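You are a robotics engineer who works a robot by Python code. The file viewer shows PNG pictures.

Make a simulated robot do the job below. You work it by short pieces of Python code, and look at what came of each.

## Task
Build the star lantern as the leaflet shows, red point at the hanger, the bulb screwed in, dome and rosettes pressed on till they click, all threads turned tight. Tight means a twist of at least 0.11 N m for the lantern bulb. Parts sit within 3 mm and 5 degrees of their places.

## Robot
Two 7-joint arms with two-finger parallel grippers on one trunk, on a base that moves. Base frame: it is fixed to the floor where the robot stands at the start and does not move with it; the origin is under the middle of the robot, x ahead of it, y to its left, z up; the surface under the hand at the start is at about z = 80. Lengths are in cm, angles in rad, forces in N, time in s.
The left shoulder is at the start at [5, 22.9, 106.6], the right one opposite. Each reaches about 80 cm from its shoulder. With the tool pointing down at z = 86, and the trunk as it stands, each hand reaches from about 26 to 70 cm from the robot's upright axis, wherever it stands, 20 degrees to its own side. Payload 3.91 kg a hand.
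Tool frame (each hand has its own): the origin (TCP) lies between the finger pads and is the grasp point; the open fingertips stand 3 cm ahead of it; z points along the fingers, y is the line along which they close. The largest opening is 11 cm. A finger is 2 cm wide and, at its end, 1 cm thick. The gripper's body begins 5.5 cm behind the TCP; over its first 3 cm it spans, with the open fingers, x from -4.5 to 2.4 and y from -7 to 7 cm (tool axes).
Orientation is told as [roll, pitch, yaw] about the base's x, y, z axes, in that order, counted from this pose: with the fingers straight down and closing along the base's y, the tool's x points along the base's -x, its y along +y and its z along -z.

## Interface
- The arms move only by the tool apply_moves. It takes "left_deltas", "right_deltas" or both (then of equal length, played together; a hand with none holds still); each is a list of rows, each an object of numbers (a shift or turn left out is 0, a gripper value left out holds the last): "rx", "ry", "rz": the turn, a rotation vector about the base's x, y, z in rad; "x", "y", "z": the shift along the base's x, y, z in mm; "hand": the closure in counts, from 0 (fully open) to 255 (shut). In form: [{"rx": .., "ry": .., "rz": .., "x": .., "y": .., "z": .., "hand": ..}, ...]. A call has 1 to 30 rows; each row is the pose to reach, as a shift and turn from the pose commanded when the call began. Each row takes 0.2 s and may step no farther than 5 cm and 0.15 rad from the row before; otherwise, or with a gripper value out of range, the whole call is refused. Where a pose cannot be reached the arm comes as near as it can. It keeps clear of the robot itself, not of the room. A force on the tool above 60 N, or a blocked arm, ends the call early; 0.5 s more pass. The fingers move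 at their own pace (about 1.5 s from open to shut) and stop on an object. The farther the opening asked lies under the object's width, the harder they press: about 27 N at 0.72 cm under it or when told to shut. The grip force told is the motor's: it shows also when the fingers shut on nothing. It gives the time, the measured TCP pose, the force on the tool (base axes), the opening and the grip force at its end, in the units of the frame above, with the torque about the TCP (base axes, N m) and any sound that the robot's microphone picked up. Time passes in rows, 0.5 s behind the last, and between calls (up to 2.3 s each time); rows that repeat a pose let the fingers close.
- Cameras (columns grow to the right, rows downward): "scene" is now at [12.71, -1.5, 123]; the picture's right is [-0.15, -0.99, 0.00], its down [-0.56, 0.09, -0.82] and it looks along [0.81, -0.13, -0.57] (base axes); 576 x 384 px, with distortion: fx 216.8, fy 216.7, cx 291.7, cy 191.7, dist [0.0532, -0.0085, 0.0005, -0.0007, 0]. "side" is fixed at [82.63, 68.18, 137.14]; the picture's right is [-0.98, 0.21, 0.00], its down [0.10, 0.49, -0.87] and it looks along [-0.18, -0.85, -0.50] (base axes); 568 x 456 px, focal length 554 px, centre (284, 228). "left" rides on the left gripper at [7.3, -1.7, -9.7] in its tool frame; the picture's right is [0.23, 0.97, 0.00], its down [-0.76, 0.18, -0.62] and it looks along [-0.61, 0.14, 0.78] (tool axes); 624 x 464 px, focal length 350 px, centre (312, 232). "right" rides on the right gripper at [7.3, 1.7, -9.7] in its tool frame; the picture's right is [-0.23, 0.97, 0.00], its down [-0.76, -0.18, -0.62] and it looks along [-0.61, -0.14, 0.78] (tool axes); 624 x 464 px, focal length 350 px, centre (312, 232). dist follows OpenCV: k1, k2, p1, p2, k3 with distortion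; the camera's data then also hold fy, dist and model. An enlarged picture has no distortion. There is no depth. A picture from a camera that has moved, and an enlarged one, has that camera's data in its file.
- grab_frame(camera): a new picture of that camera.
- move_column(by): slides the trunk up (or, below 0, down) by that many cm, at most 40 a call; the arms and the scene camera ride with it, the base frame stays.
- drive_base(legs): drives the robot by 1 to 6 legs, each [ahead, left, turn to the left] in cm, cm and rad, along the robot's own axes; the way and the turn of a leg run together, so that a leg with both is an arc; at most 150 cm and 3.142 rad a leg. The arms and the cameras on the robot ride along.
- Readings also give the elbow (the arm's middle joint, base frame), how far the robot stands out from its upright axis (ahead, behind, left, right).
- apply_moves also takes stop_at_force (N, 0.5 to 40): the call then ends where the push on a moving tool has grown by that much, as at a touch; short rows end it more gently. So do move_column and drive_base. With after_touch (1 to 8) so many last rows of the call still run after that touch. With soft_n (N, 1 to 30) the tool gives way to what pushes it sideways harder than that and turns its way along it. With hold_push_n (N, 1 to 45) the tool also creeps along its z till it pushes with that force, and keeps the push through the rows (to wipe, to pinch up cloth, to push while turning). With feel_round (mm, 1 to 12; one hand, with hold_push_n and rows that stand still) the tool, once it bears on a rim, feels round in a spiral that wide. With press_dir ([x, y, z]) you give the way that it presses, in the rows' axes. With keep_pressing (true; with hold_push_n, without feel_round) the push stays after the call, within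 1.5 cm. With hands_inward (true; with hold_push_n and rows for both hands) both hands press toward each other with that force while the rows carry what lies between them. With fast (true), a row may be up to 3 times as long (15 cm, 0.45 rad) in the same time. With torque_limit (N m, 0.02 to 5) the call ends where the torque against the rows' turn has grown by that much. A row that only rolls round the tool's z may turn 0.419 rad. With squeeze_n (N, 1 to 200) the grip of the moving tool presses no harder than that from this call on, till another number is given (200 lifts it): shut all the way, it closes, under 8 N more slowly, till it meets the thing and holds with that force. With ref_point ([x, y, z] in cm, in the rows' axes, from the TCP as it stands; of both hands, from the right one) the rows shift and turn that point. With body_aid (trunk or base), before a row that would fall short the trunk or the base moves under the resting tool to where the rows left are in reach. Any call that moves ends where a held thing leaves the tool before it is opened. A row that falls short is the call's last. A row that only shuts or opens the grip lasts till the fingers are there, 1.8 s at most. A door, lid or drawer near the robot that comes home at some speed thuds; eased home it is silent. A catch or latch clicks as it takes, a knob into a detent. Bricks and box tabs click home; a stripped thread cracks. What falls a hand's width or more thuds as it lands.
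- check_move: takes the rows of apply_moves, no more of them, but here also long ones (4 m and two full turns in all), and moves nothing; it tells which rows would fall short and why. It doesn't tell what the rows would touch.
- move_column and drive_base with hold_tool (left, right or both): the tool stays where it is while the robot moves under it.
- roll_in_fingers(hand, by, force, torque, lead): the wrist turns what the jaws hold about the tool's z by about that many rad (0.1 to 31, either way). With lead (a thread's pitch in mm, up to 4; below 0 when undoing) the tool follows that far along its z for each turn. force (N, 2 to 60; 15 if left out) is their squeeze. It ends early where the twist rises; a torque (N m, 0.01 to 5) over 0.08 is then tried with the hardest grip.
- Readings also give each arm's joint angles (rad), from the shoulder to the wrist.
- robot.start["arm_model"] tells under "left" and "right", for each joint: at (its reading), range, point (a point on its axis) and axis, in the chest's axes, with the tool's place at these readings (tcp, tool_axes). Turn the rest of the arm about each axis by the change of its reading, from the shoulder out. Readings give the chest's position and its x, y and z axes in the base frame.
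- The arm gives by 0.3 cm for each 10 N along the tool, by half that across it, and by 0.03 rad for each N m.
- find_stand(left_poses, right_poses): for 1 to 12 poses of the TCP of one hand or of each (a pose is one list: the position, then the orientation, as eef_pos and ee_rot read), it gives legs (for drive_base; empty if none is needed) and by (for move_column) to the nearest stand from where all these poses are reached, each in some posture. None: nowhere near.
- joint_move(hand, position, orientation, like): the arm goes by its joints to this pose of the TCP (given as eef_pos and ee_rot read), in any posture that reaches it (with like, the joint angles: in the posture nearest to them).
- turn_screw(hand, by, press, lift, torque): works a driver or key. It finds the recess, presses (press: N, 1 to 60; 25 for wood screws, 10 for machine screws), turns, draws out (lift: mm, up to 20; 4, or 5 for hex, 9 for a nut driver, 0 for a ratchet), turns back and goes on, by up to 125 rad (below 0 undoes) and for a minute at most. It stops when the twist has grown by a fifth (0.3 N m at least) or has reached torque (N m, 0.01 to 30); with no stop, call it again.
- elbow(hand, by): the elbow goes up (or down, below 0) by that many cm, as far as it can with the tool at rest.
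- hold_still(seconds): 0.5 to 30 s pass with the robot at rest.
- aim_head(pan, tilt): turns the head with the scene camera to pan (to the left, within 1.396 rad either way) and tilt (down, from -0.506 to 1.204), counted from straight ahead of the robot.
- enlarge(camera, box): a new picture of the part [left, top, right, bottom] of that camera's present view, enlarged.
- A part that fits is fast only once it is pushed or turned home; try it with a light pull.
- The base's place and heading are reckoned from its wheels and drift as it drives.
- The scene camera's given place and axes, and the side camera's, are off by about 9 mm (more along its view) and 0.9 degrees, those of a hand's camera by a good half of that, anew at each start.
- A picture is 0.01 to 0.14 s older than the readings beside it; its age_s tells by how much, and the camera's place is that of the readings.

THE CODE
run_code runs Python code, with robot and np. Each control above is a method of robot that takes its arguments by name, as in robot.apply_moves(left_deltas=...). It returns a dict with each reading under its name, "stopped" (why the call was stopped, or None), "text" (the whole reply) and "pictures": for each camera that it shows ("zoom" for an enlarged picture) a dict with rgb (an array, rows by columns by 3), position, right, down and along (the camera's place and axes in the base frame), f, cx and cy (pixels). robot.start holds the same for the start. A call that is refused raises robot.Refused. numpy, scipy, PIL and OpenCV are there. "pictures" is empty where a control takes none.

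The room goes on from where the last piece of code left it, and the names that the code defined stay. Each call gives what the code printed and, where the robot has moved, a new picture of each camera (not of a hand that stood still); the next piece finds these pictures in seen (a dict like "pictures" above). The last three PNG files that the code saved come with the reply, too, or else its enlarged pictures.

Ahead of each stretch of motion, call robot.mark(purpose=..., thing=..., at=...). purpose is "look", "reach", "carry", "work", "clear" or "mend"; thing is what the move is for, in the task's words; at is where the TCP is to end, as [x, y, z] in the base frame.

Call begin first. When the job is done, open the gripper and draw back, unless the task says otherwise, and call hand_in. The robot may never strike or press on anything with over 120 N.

Request:
begin()

```text
The code runs in /workdir/runs/start0.
clock: 0.0
left_eef_pos: [40.93, 7.05, 106.12]
left_ee_rot: [0.0, 0.002, 0.0]
left_contact_force: [-0.7, 0.1, -0.8]
left_ft_torque: [0.02, 0.03, -0.01]
left_opening: 11.02
left_finger_force: 0.0
left_joint angles: [1.726, 0.394, -1.164, 1.689, 1.787, -2.011, 1.374]
left_elbow: [33.78, 33.04, 112.18]
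right_eef_pos: [37.65, -29.88, 111.02]
right_ee_rot: [-0.002, -0.001, -0.001]
right_contact_force: [-0.3, -0.1, 0.4]
right_ft_torque: [-0.01, -0.02, -0.01]
right_opening: 11.0
right_finger_force: 0.1
right_joint angles: [-0.276, 2.285, 0.656, 1.812, -0.841, 1.642, -2.536]
right_elbow: [12.16, -45.34, 126.69]
trunk travel left (down, up): [-28.6, 21.7]
robot x, y, heading: [0.1, 0.0, -0.002]
stands out: [45.6, 29.5, 39.8, 53.0]
chest position: [-0.06, 0.06, 106.75]
chest axes: [[1.0, 0.0, 0.0], [0.0, 1.0, 0.0], [0.0, 0.0, 1.0]]
head pan, tilt: [-0.152, 0.602]
at 0 s; pictures: scene, right, left, side
```

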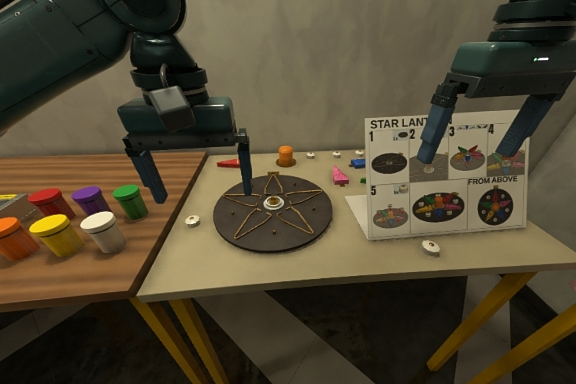

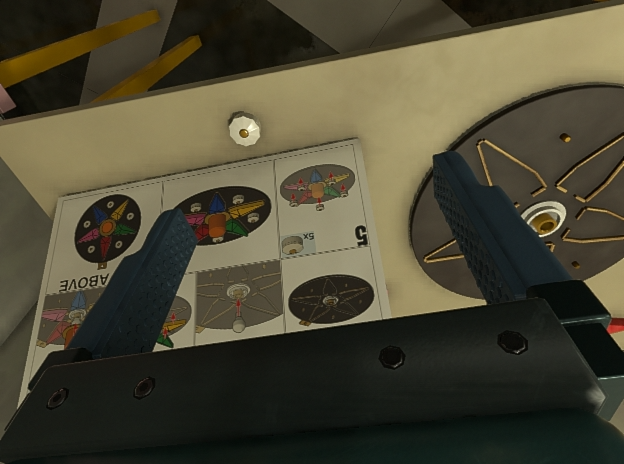

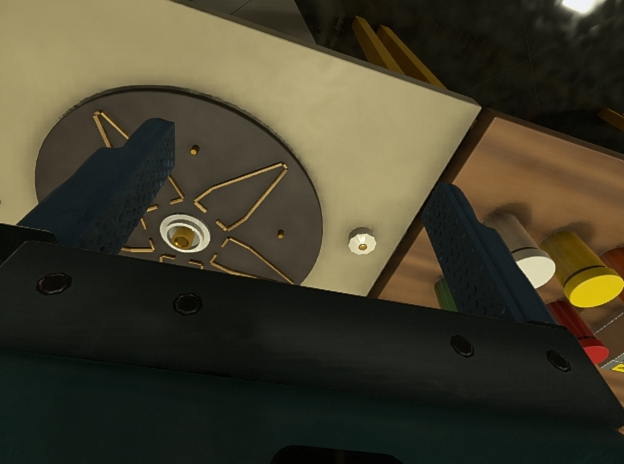

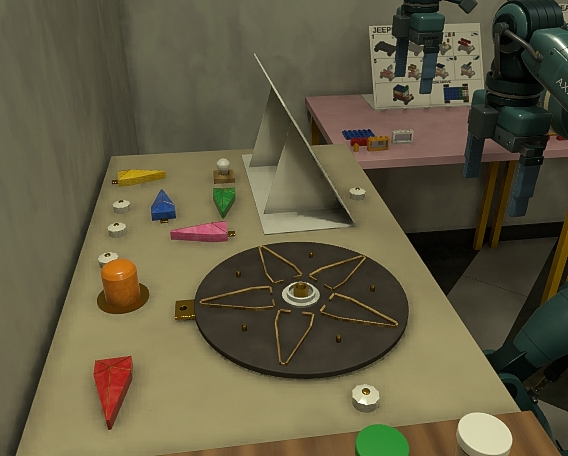

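```python
from PIL import Image
import cv2
def save(p,name):
    Image.fromarray(np.asarray(p['rgb']).astype(np.uint8)).save(name)
r=robot.enlarge(camera="scene",box=[355,105,535,245])
print(r['text'])
z=r['pictures']['zoom']; print({k:v for k,v in z.items() if k!='rgb'}, z['rgb'].shape)
save(z,'a.png')
r=robot.enlarge(camera="right",box=[30,130,400,360]); save(r['pictures']['zoom'],'b.png')
print(robot.start.keys())
print(robot.start['arm_model'])
```

```text
2.77 times; it has an f, cx and cy of its own
{'position': array([ 12.71,  -1.5 , 123.  ]), 'right': array([-0.1517, -0.9884,  0.    ]), 'down': array([-0.5593,  0.0859, -0.8245]), 'along': array([ 0.815 , -0.1251, -0.5658]), 'f': 600.2, 'cx': -120.1, 'cy': 237.3, 'age_s': 0.032} (384, 576, 3)
dict_keys(['stopped', 'text', 'clock', 'left_eef_pos', 'left_ee_rot', 'left_contact_force', 'left_ft_torque', 'left_opening', 'left_finger_force', 'left_joint angles', 'left_elbow', 'right_eef_pos', 'right_ee_rot', 'right_contact_force', 'right_ft_torque', 'right_opening', 'right_finger_force', 'right_joint angles', 'right_elbow', 'trunk travel left (down, up)', 'robot x, y, heading', 'stands out', 'chest position', 'chest axes', 'head pan, tilt', 'pictures', 'arm_model'])
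{'left': {'at': [1.72578, 0.39427, -1.16413, 1.68965, 1.78722, -2.0101, 1.37357], 'range': [[-1.15192, 2.96706], [-0.40143, 2.56563], [-2.56563, 2.56563], [0.03491, 2.51327], [-2.86234, 2.86234], [-2.00713, 2.00713], [-3.00197, 3.00197]], 'point': [[5.0, 16.46, 0.0], [5.0, 22.9, 0.0], [13.48, 26.47, 1.33], [33.85, 33.11, 5.31], [37.44, 25.15, 9.78], [41.05, 7.05, 18.46], [41.05, 7.05, 12.96]], 'axis': [[0.0, -1.0, 0.0], [-0.1544, 0.0, 0.988], [-0.9122, -0.3841, -0.1425], [0.2919, -0.3652, -0.884], [-0.1773, 0.8875, -0.4253], [-0.9806, -0.1959, 0.0001], [0.0001, 0.0, 1.0]], 'slides': [False, False, False, False, False, False, False], 'tcp': [41.05, 7.05, -0.54], 'tool_axes': [[-1.0, 0.0, 0.0001], [0.0, 1.0, 0.0], [-0.0001, 0.0, -1.0]]}, 'right': {'at': [-0.27594, 2.28446, 0.65572, 1.81113, -0.84038, 1.64183, -2.53527], 'range': [[-1.15192, 2.96706], [-0.40143, 2.56563], [-2.56563, 2.56563], [0.03491, 2.51327], [-2.86234, 2.86234], [-2.00713, 2.00713], [-3.00197, 3.00197]], 'point': [[5.0, -16.46, 0.0], [5.0, -22.9, 0.0], [6.66, -29.93, 5.86], [12.3, -45.54, 19.98], [20.95, -41.37, 21.99], [37.68, -29.79, 23.45], [37.68, -29.79, 17.95]], 'axis': [[0.0, -1.0, 0.0], [-0.9622, 0.0, 0.2724], [0.1783, -0.756, 0.6298], [-0.4235, 0.5188, 0.7426], [0.8202, 0.5676, 0.0712], [-0.569, 0.8223, -0.0006], [0.0005, -0.0004, -1.0]], 'slides': [False, False, False, False, False, False, False], 'tcp': [37.69, -29.79, 4.45], 'tool_axes': [[-1.0, 0.001, -0.0005], [0.001, 1.0, -0.0004], [0.0005, -0.0004, -1.0]]}}
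at 0 s; pictures: a.png, b.png
```

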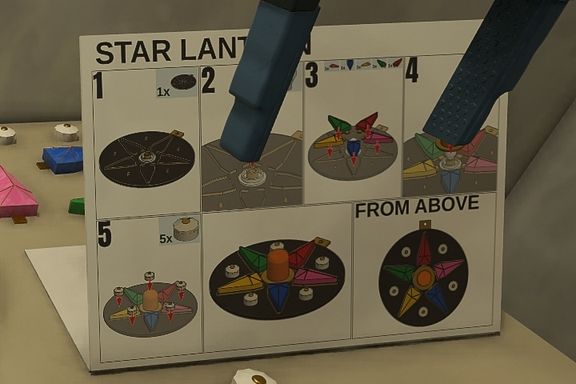

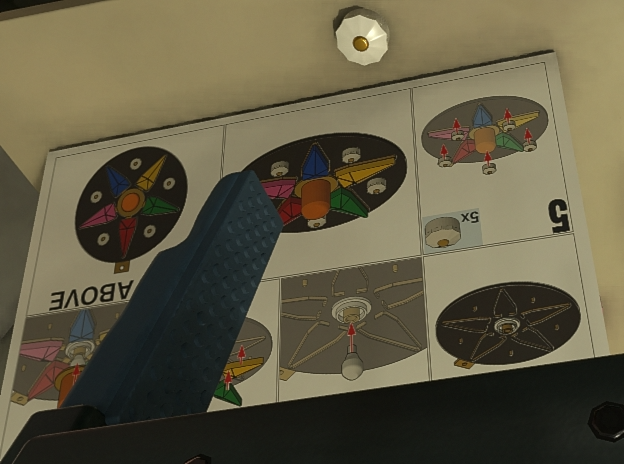

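```python
def zoom(cam,box,name=None):
    r=robot.enlarge(camera=cam,box=list(box)); z=r['pictures']['zoom']
    if name: save(z,name)
    return z
zoom("scene",[460,172,535,232],'a.png')
zoom("scene",[440,118,530,183],'b.png')
zoom("scene",[365,178,475,238],'c.png')
```

```text
at 0 s; pictures: a.png, b.png, c.png
```

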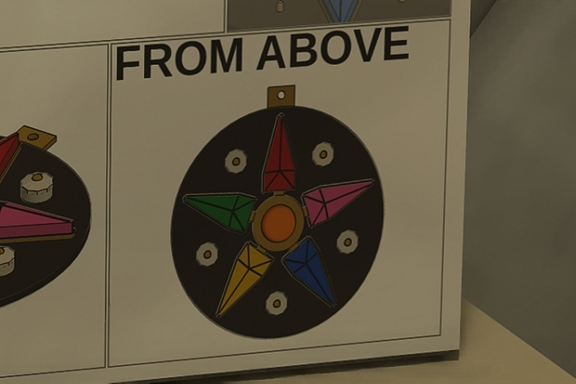

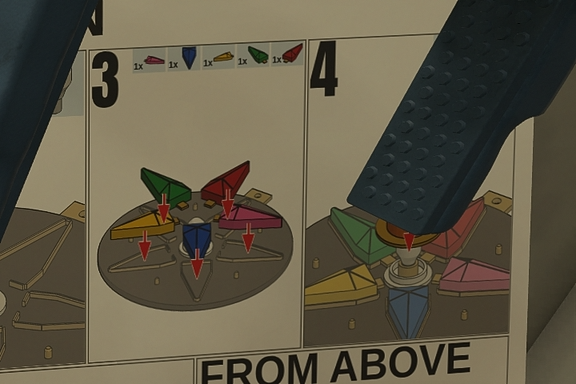

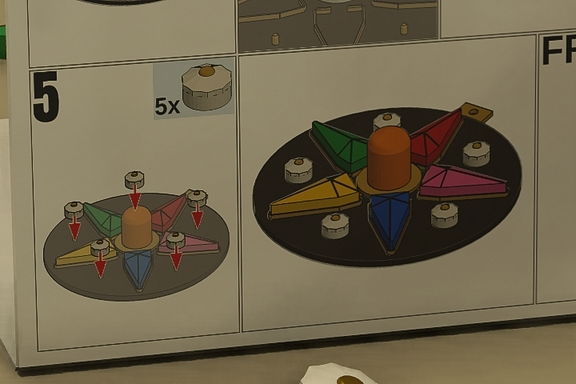

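```python
for b,n in [([180,255,300,345],'a.png'),([30,180,170,345],'b.png'),([265,150,375,265],'c.png')]:
    z=zoom("right",b); Image.fromarray(z['rgb'][::-1,::-1]).save(n)
```

```text
at 0 s; pictures: a.png, b.png, c.png
```

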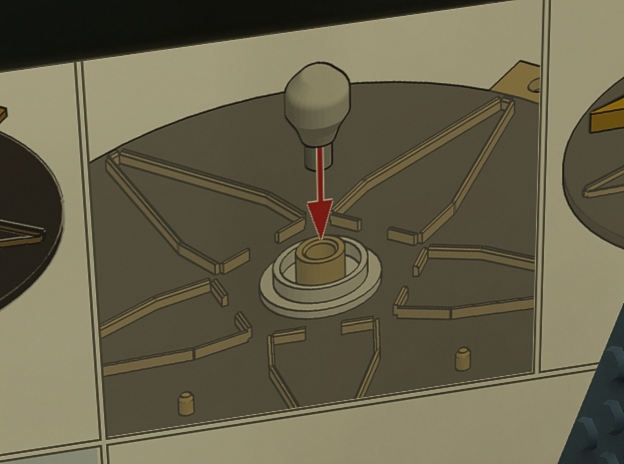

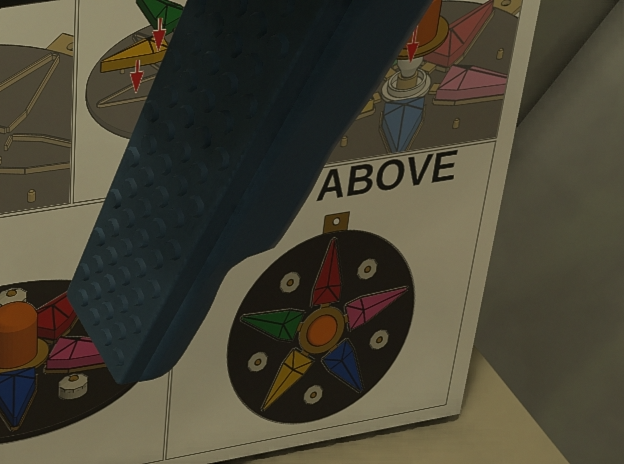

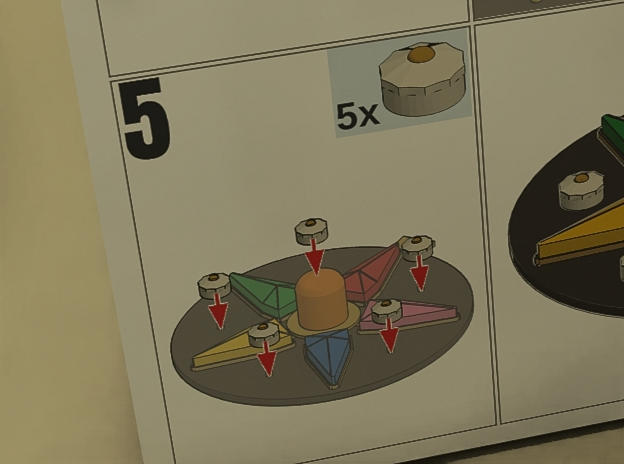

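```python
zoom("side",[95,145,255,260],'a.png')
zoom("side",[80,235,200,330],'b.png')
zoom("side",[170,230,420,390],'c.png')
```

```text
at 0 s; pictures: a.png, b.png, c.png
```

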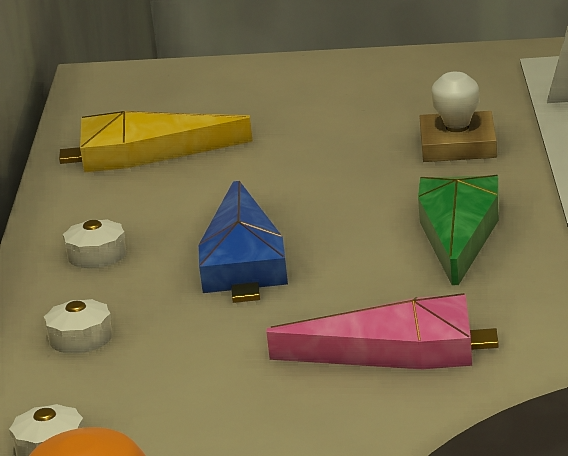

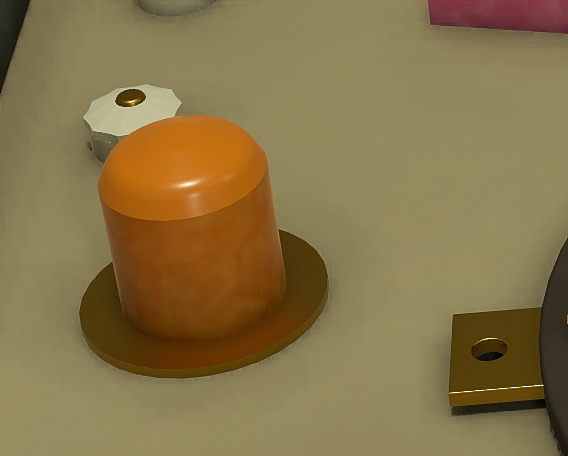

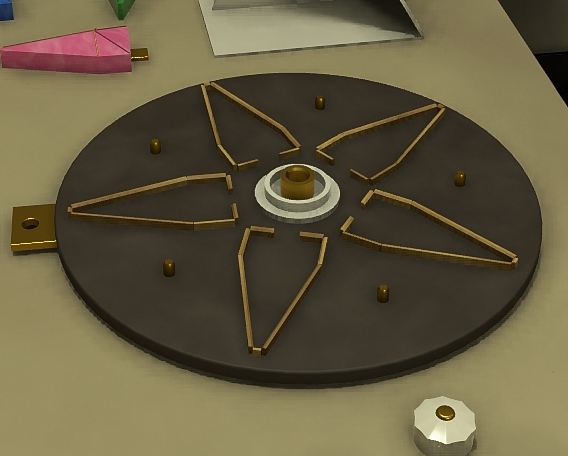

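```python
def ray(p,u,v):
    if 'dist' in p and p['dist'] is not None:
        K=np.array([[p['f'],0,p['cx']],[0,p.get('fy',p['f']),p['cy']],[0,0,1]])
        x,y=cv2.undistortPoints(np.array([[[u,v]]],float),K,np.array(p['dist'],float))[0,0]
    else:
        x=(u-p['cx'])/p['f']; y=(v-p['cy'])/p['f']
    d=np.array(p['right'])*x+np.array(p['down'])*y+np.array(p['along'])
    return np.array(p['position'],float), d/np.linalg.norm(d)
def onz(p,u,v,z):
    o,d=ray(p,u,v); return o+d*(z-o[2])/d[2]
def proj(p,X):
    X=np.atleast_2d(X)-np.array(p['position']); 
    x=X@np.array(p['right']);y=X@np.array(p['down']);z=X@np.array(p['along'])
    x=x/z;y=y/z
    if p.get('dist') is not None:
        k1,k2,p1,p2,k3=p['dist']; r2=x*x+y*y; k=1+k1*r2+k2*r2**2+k3*r2**3
        x,y=x*k+2*p1*x*y+p2*(r2+2*x*x), y*k+p1*(r2+2*y*y)+2*p2*x*y
    return np.squeeze(np.stack([x*p['f']+p['cx'],y*p.get('fy',p['f'])+p['cy']],-1))
def tri(obs):
    A=np.zeros((3,3));b=np.zeros(3);R=[]
    for p,u,v in obs:
        o,d=ray(p,u,v);M=np.eye(3)-np.outer(d,d);A+=M;b+=M@o;R.append((M,o))
    X=np.linalg.solve(A,b)
    return X,[float(np.linalg.norm(M@(X-o))) for M,o in R]
np.set_printoptions(precision=3,suppress=True,linewidth=150)
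P0=robot.start['pictures']
for k,p in P0.items(): print(k,{a:b for a,b in p.items() if a!='rgb'})
Z={}
Z['side_plate']=zoom("side",[170,230,420,390])
Z['scene_plate']=zoom("scene",[205,165,340,255],'a.png')
Z['left_plate']=zoom("left",[80,90,390,300],'b.png')
Z['right_plate']=zoom("right",[410,100,624,290],'c.png')
```

```text
scene {'position': array([ 12.71,  -1.5 , 123.  ]), 'right': array([-0.152, -0.988,  0.   ]), 'down': array([-0.559,  0.086, -0.825]), 'along': array([ 0.815, -0.125, -0.566]), 'f': 216.8, 'cx': 291.7, 'cy': 191.7, 'fy': 216.7, 'dist': array([ 0.053, -0.009,  0.001, -0.001,  0.   ]), 'model': 'radial', 'age_s': 0.032}
right {'position': array([ 30.35, -27.92, 120.73]), 'right': array([ 0.228,  0.974, -0.   ]), 'down': array([ 0.761, -0.178,  0.623]), 'along': array([ 0.607, -0.142, -0.782]), 'f': 349.6, 'cx': 312.0, 'cy': 232.0, 'age_s': 0.048}
left {'position': array([ 33.88,   5.3 , 115.7 ]), 'right': array([-0.227,  0.974, -0.001]), 'down': array([0.762, 0.178, 0.623]), 'along': array([ 0.607,  0.141, -0.782]), 'f': 349.6, 'cx': 312.0, 'cy': 232.0, 'age_s': 0.049}
side {'position': array([ 82.63,  68.18, 137.14]), 'right': array([-0.978,  0.209,  0.   ]), 'down': array([ 0.104,  0.486, -0.868]), 'along': array([-0.181, -0.849, -0.497]), 'f': 554.4, 'cx': 284.0, 'cy': 228.0, 'age_s': 0.039}
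at 0 s; pictures: a.png, b.png, c.png
```

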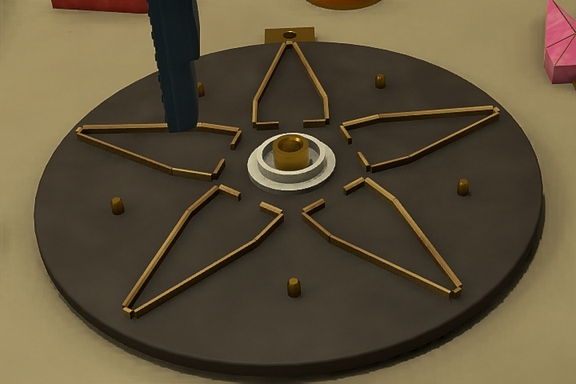

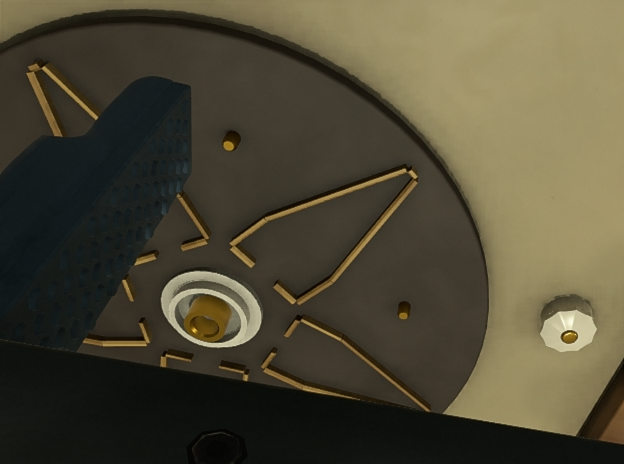

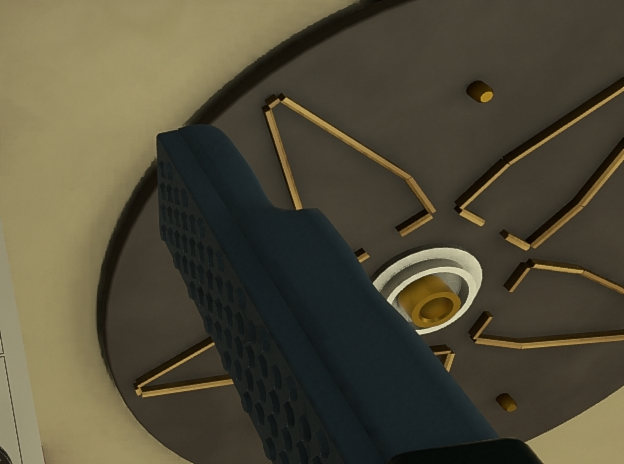

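```python
S,D,L,R=Z['scene_plate'],Z['side_plate'],Z['left_plate'],Z['right_plate']
F={'sock':[(S,291,145),(D,297,172.5),(L,203.5,325),(R,436,309)],
'Pn':[(S,293.5,281),(D,460,173),(L,229.5,145),(R,486,97)],
'Pnl':[(S,116,201),(D,383,288),(L,403.5,315)],
'Pnr':[(S,464,182),(D,320,98)],
'Pfr':[(S,380,77),(D,154.5,141)],
'Pfl':[(D,168.5,263),(R,511,406)],
'Th':[(S,289.5,41),(D,70,207)],
'Tfl':[(S,78,129),(D,256.5,349)],
'Tnl':[(S,127,311),(D,516,261),(L,413,175)],
'Tnr':[(S,458,291),(D,441,105),(L,35,69),(R,274,103)],
'Tfr':[(S,497,109),(D,207,83),(R,139,391)],
}
for k,o in F.items():
    X,e=tri(o);print(k,X,np.round(e,2))
```

```text
sock [64.566 -3.987 84.008] [0.79 0.31 0.89 0.39]
Pn [52.69  -3.027 82.876] [0.62 0.5  0.67 0.59]
Pnl [61.637  7.885 82.826] [0.82 0.38 0.61]
Pnr [ 60.144 -15.005  83.234] [0.59 0.59]
Pfr [ 74.014 -11.537  83.342] [0.57 0.57]
Pfl [75.027  2.691 82.75 ] [0.27 0.27]
Th [80.997 -4.895 83.183] [0.62 0.62]
Tfl [71.054 11.607 82.924] [0.55 0.55]
Tnl [52.055  6.735 82.517] [0.63 0.45 0.4 ]
Tnr [ 50.865 -12.524  82.544] [0.56 0.5  0.68 0.63]
Tfr [ 68.576 -19.655  83.009] [0.62 0.65 0.05]
at 0 s; pictures: none, as the robot has not moved
```

```python
Z['scene_far']=zoom("scene",[270,135,375,195],'a.png')
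Z['scene_red']=zoom("scene",[205,135,300,185],'b.png')
Z['side_red']=zoom("side",[60,340,170,440],'c.png')
Z['side_far']=zoom("side",[95,145,255,260])
Z['side_dome']=zoom("side",[80,235,200,330])
sd=P0['side'];sc=P0['scene']
for n,(u,v) in dict(c_far_right=(111,156),c_near_right=(347,146),c_near_left=(520,411),farleft=(18,455),lf1=(242,155),lf2=(263,232),lf3=(355,226),red=(113,385),dome=(123,297),bulb=(224,180),yellow=(140,180),blue=(163,210),green=(224,205),pink=(200,236),ros_r=(357,196),ros_l=(365,401)).items():
    print(n,onz(sd,u,v,81))
for n,(u,v) in dict(c_nl=(137,295),c_nr=(575,263),c_fl=(210,152),lf=(368,239),lfr=(527,231)).items():
    print(n,onz(sc,u,v,81))
print(tri([(sc,365,118),(sd,254,56)]),tri([(sc,527,110),(sd,255,54)]))
```

```text
c_far_right [ 98.746 -74.625  81.   ]
c_near_right [ 35.716 -68.464  81.   ]
c_near_left [42.249 25.222 81.   ]
farleft [104.393  18.761  81.   ]
lf1 [ 64.873 -68.086  81.   ]
lf2 [ 66.604 -27.025  81.   ]
lf3 [ 47.717 -25.488  81.   ]
red [93.944  9.54  81.   ]
dome [ 93.353 -10.623  81.   ]
bulb [ 71.371 -53.428  81.   ]
yellow [ 91.098 -57.646  81.   ]
blue [ 86.063 -40.849  81.   ]
green [ 72.898 -40.431  81.   ]
pink [ 79.132 -28.087  81.   ]
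ros_r [ 42.897 -38.543  81.   ]
ros_l [61.285 19.43  81.   ]
c_nl [42.11  24.976 81.   ]
c_nr [ 36.02  -68.833  81.   ]
c_fl [110.95  21.54  81.  ]
lf [ 48.888 -26.985  81.   ]
lfr [ 45.987 -68.841  81.   ]
(array([ 66.262, -29.409, 110.971]), [4.152960586679702, 4.152960586679704]) (array([ 60.829, -67.419, 107.506]), [0.4257796451190093, 0.42577964511903565])
at 0 s; pictures: a.png, b.png, c.png
```

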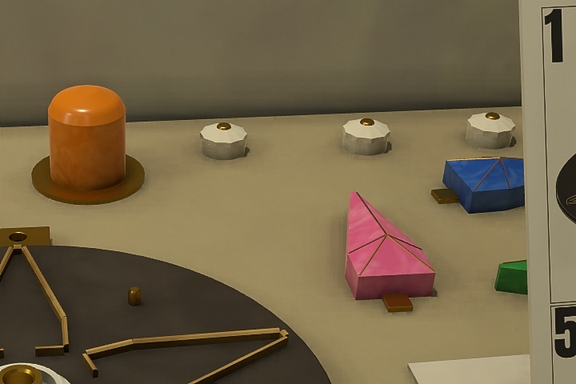

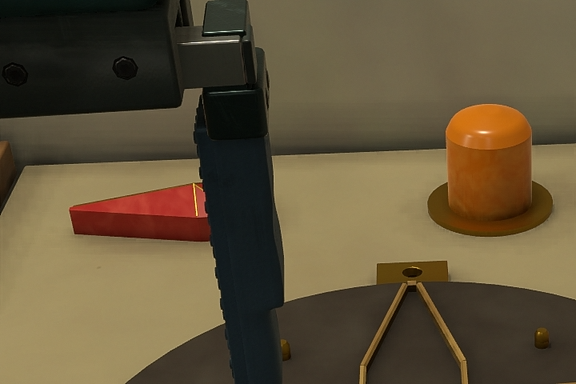

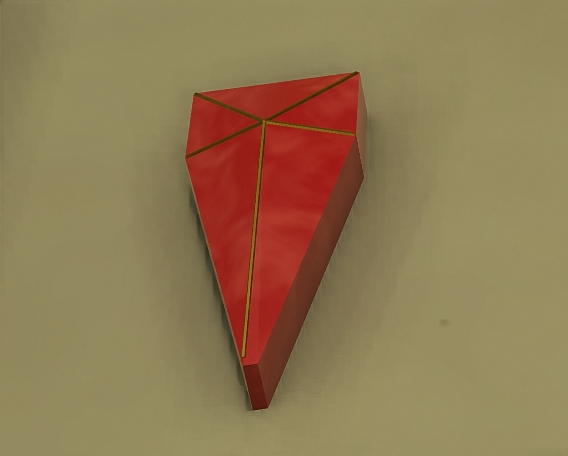

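```python
zoom("side",[400,230,568,456],'a.png')
zoom("side",[380,0,568,230],'b.png')
zoom("scene",[100,220,576,384],'c.png')
def ony(p,u,v,y):
    o,d=ray(p,u,v); return o+d*(y-o[1])/d[1]
for uv in [(487,357),(510,385),(568,312),(540,400),(560,430)]:
    print(uv,[ony(sd,*uv,y) for y in (-10,0,10)])
for uv in [(305,96),(357,166),(470,163)]: print(onz(sd,*uv,81),onz(sd,*uv,75))
print(robot.find_stand(right_poses=[[91,-57.6,84,0,0,0],[71.4,-53.4,88,0,0,0],[64.5,-4,88,0,0,0]]))
print(robot.find_stand(left_poses=[[94,9.5,84,0,0,0],[64.5,-4,88,0,0,0]]))
```

```text
(487, 357) [array([ 21.508, -10.   ,  54.26 ]), array([29.326,  0.   , 64.861]), array([37.144, 10.   , 75.462])]
(510, 385) [array([ 13.852, -10.   ,  44.387]), array([22.65 ,  0.   , 56.251]), array([31.447, 10.   , 68.115])]
(568, 312) [array([  4.611, -10.   ,  63.606]), array([14.591,  0.   , 73.012]), array([24.57 , 10.   , 82.417])]
(540, 400) [array([  4.542, -10.   ,  37.563]), array([14.53,  0.  , 50.3 ]), array([24.518, 10.   , 63.037])]
(560, 430) [array([ -4.197, -10.   ,  25.16 ]), array([ 6.909,  0.   , 39.483]), array([18.015, 10.   , 53.807])]
[  35.583 -116.859   81.   ] [  30.555 -136.636   75.   ]
[ 37.44  -54.772  81.   ] [ 32.61  -67.913  75.   ]
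[  8.498 -50.551  81.   ] [  0.575 -63.24   75.   ]
{'stopped': None, 'text': 'legs: [[15.0, -37.5, 0.0], [0.0, 0.0, 1.047]]\nby: 0.0', 'legs': [[15.0, -37.5, 0.0], [0.0, 0.0, 1.047]], 'by': 0.0, 'pictures': {}}
{'stopped': None, 'text': 'legs: [[15.0, 0.0, 0.0], [0.0, 0.0, -1.047]]\nby: 0.0', 'legs': [[15.0, 0.0, 0.0], [0.0, 0.0, -1.047]], 'by': 0.0, 'pictures': {}}
at 0 s; pictures: scene, side, a.png, b.png, c.png
```

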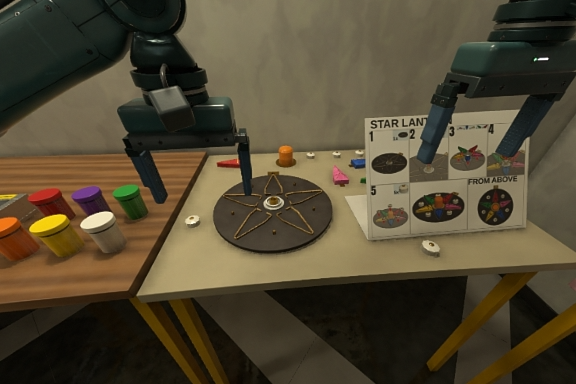

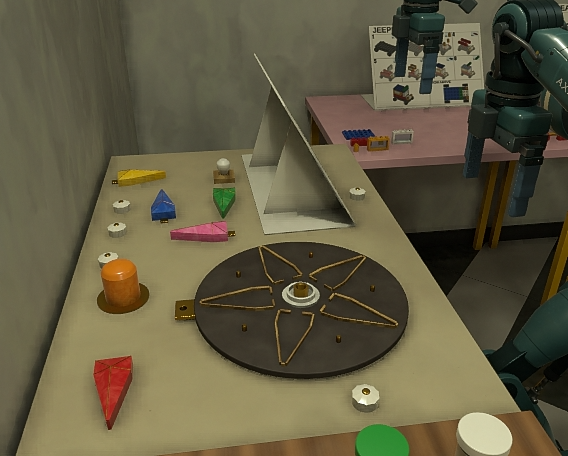

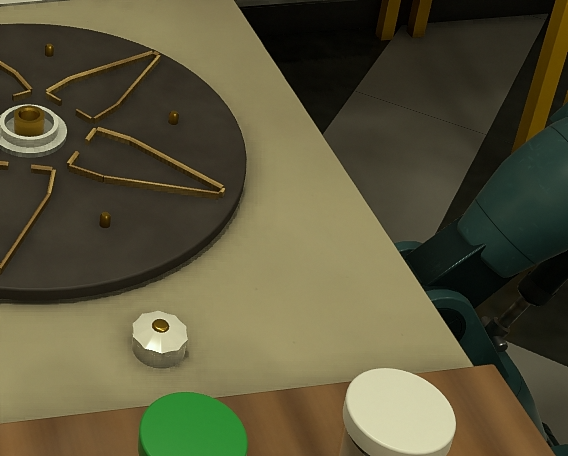

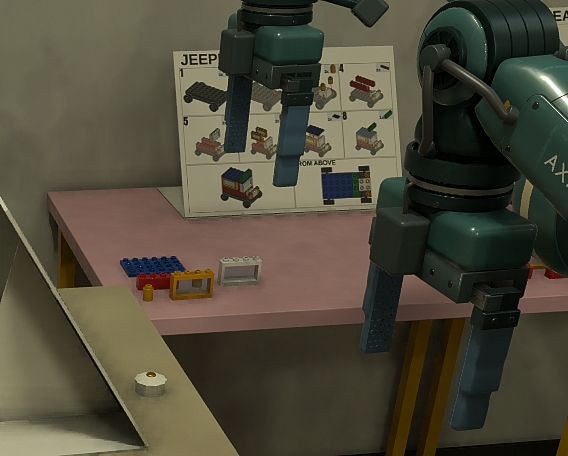

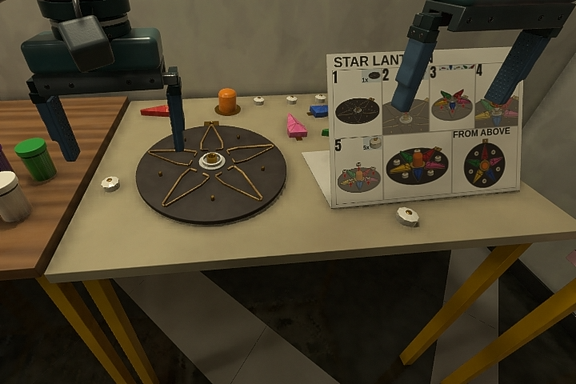

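```python
from scipy.spatial.transform import Rotation as Rot
from scipy.optimize import least_squares
for ps in ([[94,-57.6,84,0,0,0],[64.5,-4,88,0,0,0]],[[94,-57.6,84,0,0,0],[93.5,6,84,0,0,1.57]],[[95,-45,84,0,0,0],[93.5,6,84,0,0,1.57]],[[100,-20,84,0,0,0]],[[96,-22,84,0,0,0],[93.5,6,84,0,0,1.57],[43,-38.5,84,0,0,0]]):
    print(ps, robot.find_stand(right_poses=ps)['text'])
print(onz(sd,480,250,0),onz(sd,495,248,0))
for uv in [(430,368)]: print('leg foot',onz(sc,*uv,0))
for uv in [(517,275),(185,298),(150,303)]: print('leg top',onz(sc,*uv,77),onz(sc,*uv,70))
print(onz(sc,572,283,55),onz(sc,572,283,65),onz(sc,572,283,45))
for z in (45,55,65): print(onz(sd,305,96,z),onz(sd,357,156,z),onz(sd,470,153,z))
```

```text
[[94, -57.6, 84, 0, 0, 0], [64.5, -4, 88, 0, 0, 0]] legs: [[15.0, -45.0, 0.0], [0.0, 0.0, 1.047]]
by: 0.0
[[94, -57.6, 84, 0, 0, 0], [93.5, 6, 84, 0, 0, 1.57]] legs: None
by: None
[[95, -45, 84, 0, 0, 0], [93.5, 6, 84, 0, 0, 1.57]] legs: None
by: None
[[100, -20, 84, 0, 0, 0]] legs: [[22.5, -22.5, 0.0], [0.0, 0.0, 1.571]]
by: -20.0
[[96, -22, 84, 0, 0, 0], [93.5, 6, 84, 0, 0, 1.57], [43, -38.5, 84, 0, 0, 0]] legs: [[22.5, -7.5, 0.0], [0.0, 0.0, 1.571]]
by: -20.0
[ -52.384 -126.854    0.   ] [ -60.152 -126.996    0.   ]
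leg foot [ 41.891 -68.992   0.   ]
leg top [ 37.07  -58.461  77.   ] [ 40.777 -67.129  70.   ]
leg top [42.4   17.216 77.   ] [46.917 20.064 70.   ]
leg top [42.545 24.098 77.   ] [47.085 27.993 70.   ]
[  43.898 -100.176   55.   ] [ 39.312 -85.664  65.   ] [  48.485 -114.687   45.   ]
[   5.414 -235.517   45.   ] [   4.989 -143.941   45.   ] [ -44.514 -136.855   45.   ]
[  13.794 -202.556   55.   ] [  13.415 -120.92    55.   ] [ -30.715 -114.602   55.   ]
[  22.175 -169.596   65.   ] [ 21.842 -97.898  65.   ] [-16.916 -92.35   65.   ]
at 0 s; pictures: scene, side
```

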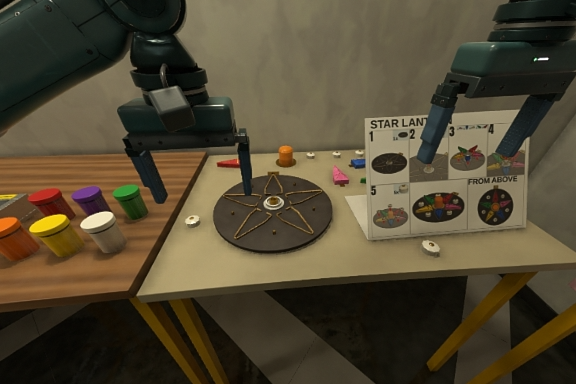

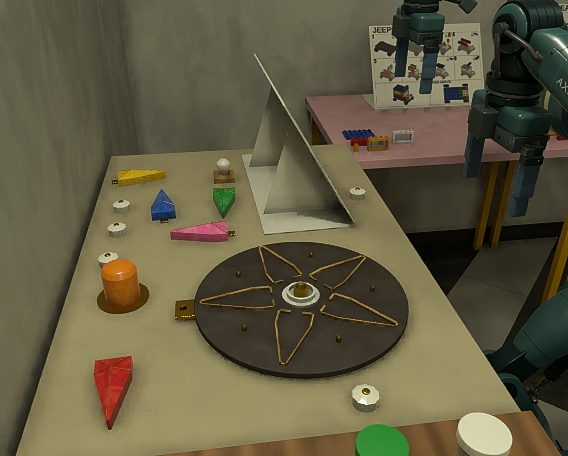

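```python
robot.mark(purpose="look",thing="room for the base at the table",at=[37.65,-29.88,111.0])
r=robot.aim_head(pan=-0.8,tilt=1.2)
print(r['text'])
PD=r['pictures'].get('scene') or robot.grab_frame(camera='scene')['pictures']['scene']
print({a:b for a,b in PD.items() if a!='rgb'})
im=np.clip((PD['rgb']/255.)**0.55*255,0,255).astype(np.uint8)
Image.fromarray(im).resize((1152,768),Image.LANCZOS).save('a.png')
```

```text
clock: 1.4
left_eef_pos: [40.93, 7.05, 106.12]
left_ee_rot: [0.0, 0.002, 0.0]
left_contact_force: [0.4, 0.4, 0.2]
left_ft_torque: [0.03, -0.03, 0.01]
left_opening: 11.02
left_finger_force: 0.0
left_joint angles: [1.726, 0.394, -1.164, 1.689, 1.787, -2.011, 1.374]
left_elbow: [33.78, 33.04, 112.18]
right_eef_pos: [37.65, -29.88, 111.02]
right_ee_rot: [-0.002, -0.001, -0.001]
right_contact_force: [-0.8, -1.0, -0.1]
right_ft_torque: [-0.01, 0.03, 0.01]
right_opening: 11.0
right_finger_force: 0.1
right_joint angles: [-0.276, 2.285, 0.656, 1.812, -0.841, 1.642, -2.536]
right_elbow: [12.16, -45.34, 126.69]
trunk travel left (down, up): [-28.6, 21.7]
robot x, y, heading: [0.1, 0.0, -0.002]
stands out: [45.6, 29.5, 39.8, 53.0]
chest position: [-0.06, 0.06, 106.76]
chest axes: [[1.0, 0.0, 0.0], [0.0, 1.0, 0.0], [0.0, 0.0, 1.0]]
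head pan, tilt: [-0.799, 1.201]
{'position': array([  7.15,  -4.34, 118.08]), 'right': array([-0.717, -0.697,  0.   ]), 'down': array([-0.65 ,  0.668, -0.362]), 'along': array([ 0.252, -0.26 , -0.932]), 'f': 216.8, 'cx': 291.7, 'cy': 191.7, 'fy': 216.7, 'dist': array([ 0.053, -0.009,  0.001, -0.001,  0.   ]), 'model': 'radial', 'age_s': 0.031}
at 1 s; pictures: scene, side, a.png
```

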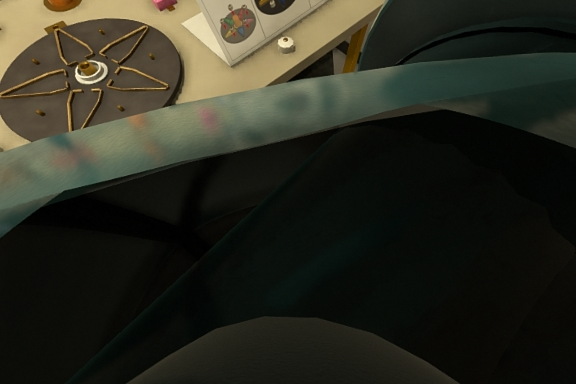

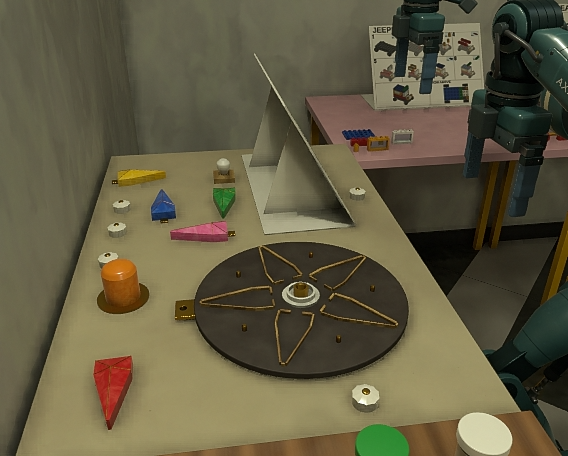

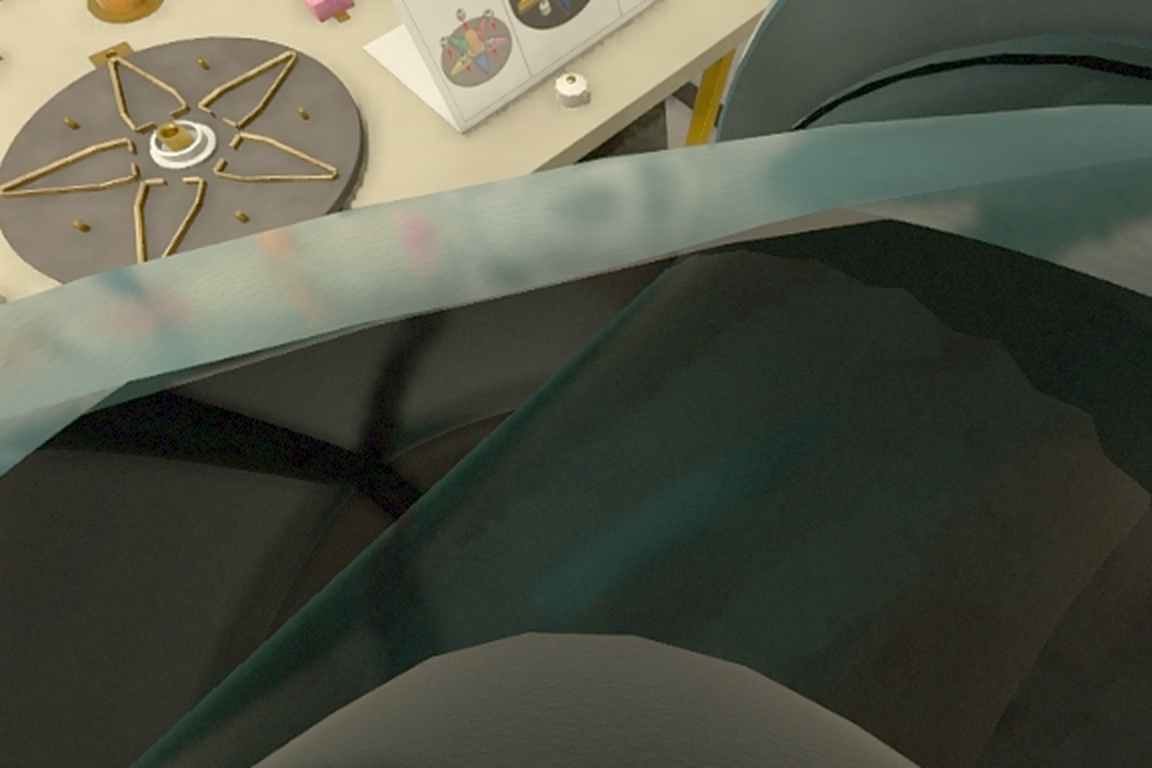

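```python
for p in ([92,-20,84],[96,-20,84],[98,-20,84],[103,-20,84],[106,-20,84],[110,-20,84],[100,-20,100],[100,-20,115],[94,-57.6,84],[94,-57.6,105],[95,-45,84],[71.4,-53.4,88],[71.4,-53.4,120]):
    print(p, robot.find_stand(right_poses=[p+[0,0,0]])['text'].replace('\n',' '))
```

```text
[92, -20, 84] legs: [[22.5, -22.5, 0.0], [0.0, 0.0, 1.571]] by: -20.0
[96, -20, 84] legs: [[22.5, -22.5, 0.0], [0.0, 0.0, 1.571]] by: -20.0
[98, -20, 84] legs: [[22.5, -22.5, 0.0], [0.0, 0.0, 1.571]] by: -20.0
[103, -20, 84] legs: None by: None
[106, -20, 84] legs: None by: None
[110, -20, 84] legs: None by: None
[100, -20, 100] legs: None by: None
[100, -20, 115] legs: None by: None
[94, -57.6, 84] legs: [[60.0, -97.5, 0.0], [0.0, 0.0, 1.047]] by: 0.0
[94, -57.6, 105] legs: [[60.0, -97.5, 0.0], [0.0, 0.0, 1.047]] by: 10.0
[95, -45, 84] legs: [[15.0, -37.5, 0.0], [0.0, 0.0, 1.047]] by: 0.0
[71.4, -53.4, 88] legs: [[22.5, -15.0, 0.0]] by: 0.0
[71.4, -53.4, 120] legs: [[22.5, -15.0, 0.0], [0.0, 0.0, 0.262]] by: 10.0
at 1 s; pictures: scene, side
```

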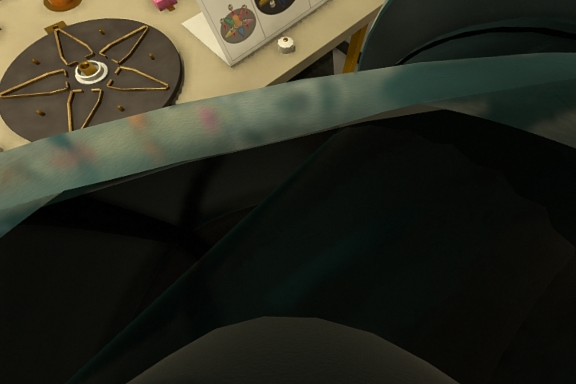

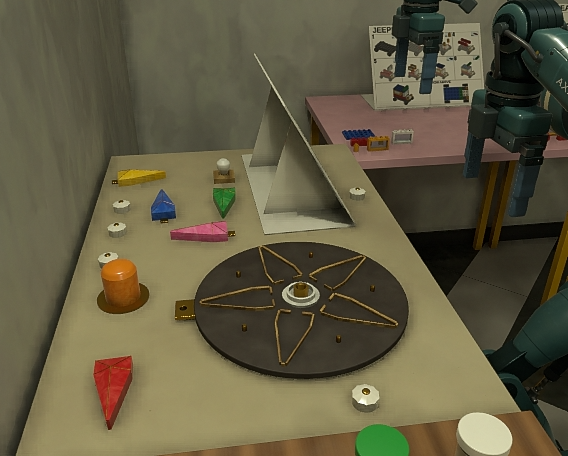

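```python
def st(r,h='right'):
    global LAST
    LAST=r
    print('stopped:',r['stopped'],'t',r.get('clock'))
    print(' pos',r[h+'_eef_pos'],'rot',r[h+'_ee_rot'],'F',r[h+'_contact_force'],'T',r[h+'_ft_torque'],'open',r[h+'_opening'],'grip',r[h+'_finger_force'])
    print(' q',r[h+'_joint angles'],'elbow',r[h+'_elbow'],'base',r['robot x, y, heading'],'chest',r['chest position'])
    known=('clock','left_','right_','trunk','robot x','stands','chest','head pan')
    for l in r['text'].split('\n'):
        if not l.startswith(known) or 'mean' in l: print(' >',l)
robot.mark(purpose="reach",thing="lantern bulb",at=[62,-11.5,125])
r=robot.move_column(by=14); st(r); print(r['stands out'])
r=robot.aim_head(pan=-0.7,tilt=0.68); st(r)
```

```text
stopped: None t 3.7
 pos [37.68, -29.88, 125.02] rot [-0.002, -0.001, -0.001] F [-0.2, 0.6, 0.3] T [-0.02, 0.0, 0.0] open 11.0 grip 0.0
 q [-0.279, 2.281, 0.658, 1.813, -0.843, 1.642, -2.532] elbow [12.17, -45.58, 140.48] base [0.1, 0.0, -0.002] chest [-0.01, -0.02, 120.72]
[45.6, 29.5, 39.8, 53.1]
stopped: None t 5.0
 pos [37.74, -29.83, 125.13] rot [-0.002, -0.001, -0.001] F [0.7, -0.5, 0.2] T [0.0, 0.04, 0.0] open 11.0 grip 0.1
 q [-0.278, 2.283, 0.66, 1.812, -0.841, 1.644, -2.532] elbow [11.97, -45.7, 140.56] base [0.1, 0.0, -0.002] chest [-0.03, -0.02, 120.71]
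at 5 s; pictures: scene, right, left, side
```

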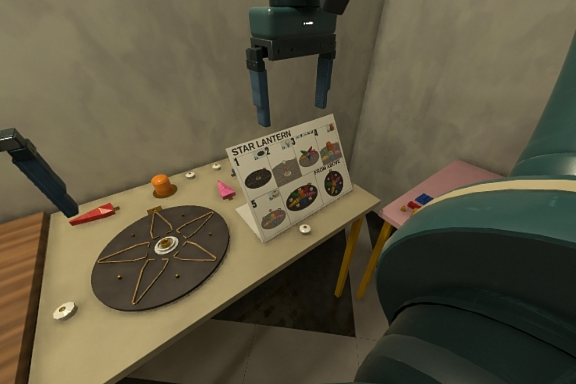

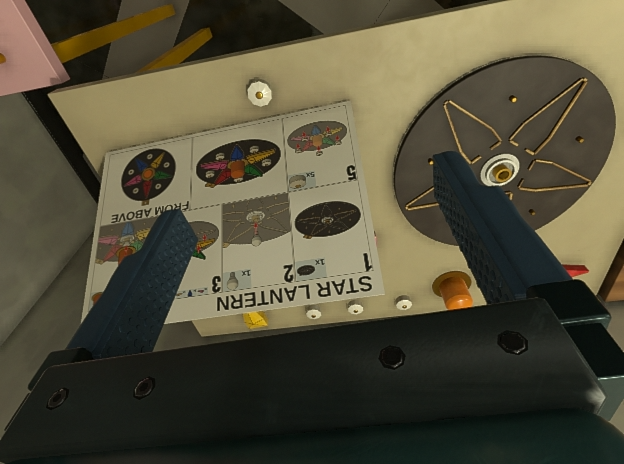

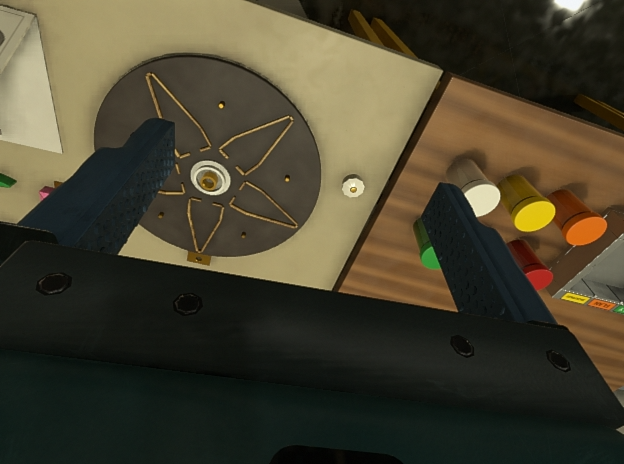

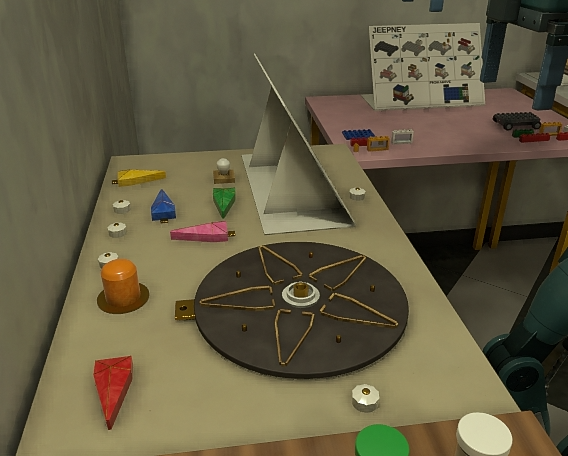

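```python
import time
def hi(cam,k=3,box=None):
    p=robot.grab_frame(camera=cam)['pictures'][cam]
    H,W=p['rgb'].shape[:2]
    f=p['f']*k; cx=W*k/2.; cy=H*k/2.
    out=np.zeros((H*k,W*k,3),np.uint8)
    for i in range(k):
        for j in range(k):
            b=[j*W/k,i*H/k,(j+1)*W/k,(i+1)*H/k]
            if box is not None and (b[2]<=box[0] or b[0]>=box[2] or b[3]<=box[1] or b[1]>=box[3]): continue
            z=robot.enlarge(camera=cam,box=b)['pictures']['zoom']
            s=f/z['f']
            if i==0 and j==0 or i==1 and j==1: dbg.append((z['f'],z['cx'],z['cy'],s))
            M=np.array([[s,0,cx-s*z['cx']],[0,s,cy-s*z['cy']]])
            w=cv2.warpAffine(z['rgb'],M,(W*k,H*k),flags=cv2.INTER_LINEAR,borderMode=cv2.BORDER_REPLICATE)
            m=cv2.warpAffine(np.ones(z['rgb'].shape[:2],np.uint8),M,(W*k,H*k),flags=cv2.INTER_NEAREST)>0
            out[m]=w[m]
    return dict(rgb=out,position=z['position'],right=z['right'],down=z['down'],along=z['along'],f=f,cx=cx,cy=cy,cam=cam,
                tcp=np.array(LAST[(cam if cam in('left','right') else 'right')+'_eef_pos']),rot=np.array(LAST[(cam if cam in('left','right') else 'right')+'_ee_rot']))
dbg=[]
t=time.time()
V={}
V['r0']=hi('right',4,box=[0,0,624,340]); print(time.time()-t,dbg)
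V['side0']=hi('side',4); print(time.time()-t)
V['s0']=hi('scene',4,box=[0,96,432,384]); V['l0']=hi('left',4,box=[0,0,460,340]); print(time.time()-t)
def crop(p,box,name,s=1,rot=False):
    im=Image.fromarray(p['rgb']).crop(box)
    if s!=1: im=im.resize((int(im.width*s),int(im.height*s)),Image.BICUBIC)
    if rot: im=im.rotate(180)
    im.save(name)
crop(V['r0'],(300,380,1560,1320),'a.png',rot=True)
crop(V['r0'],(1550,200,2496,1260),'b.png')
crop(V['s0'],(860,420,1420,1000),'c.png',s=1.6)
```

```text
7.788670063018799 [(1398.3, 1248.0, 928.0, 1.0000715154115714), (1398.3, 624.0, 464.0, 1.0000715154115714)]
16.938560009002686
28.66703486442566
at 5 s; pictures: a.png, b.png, c.png
```

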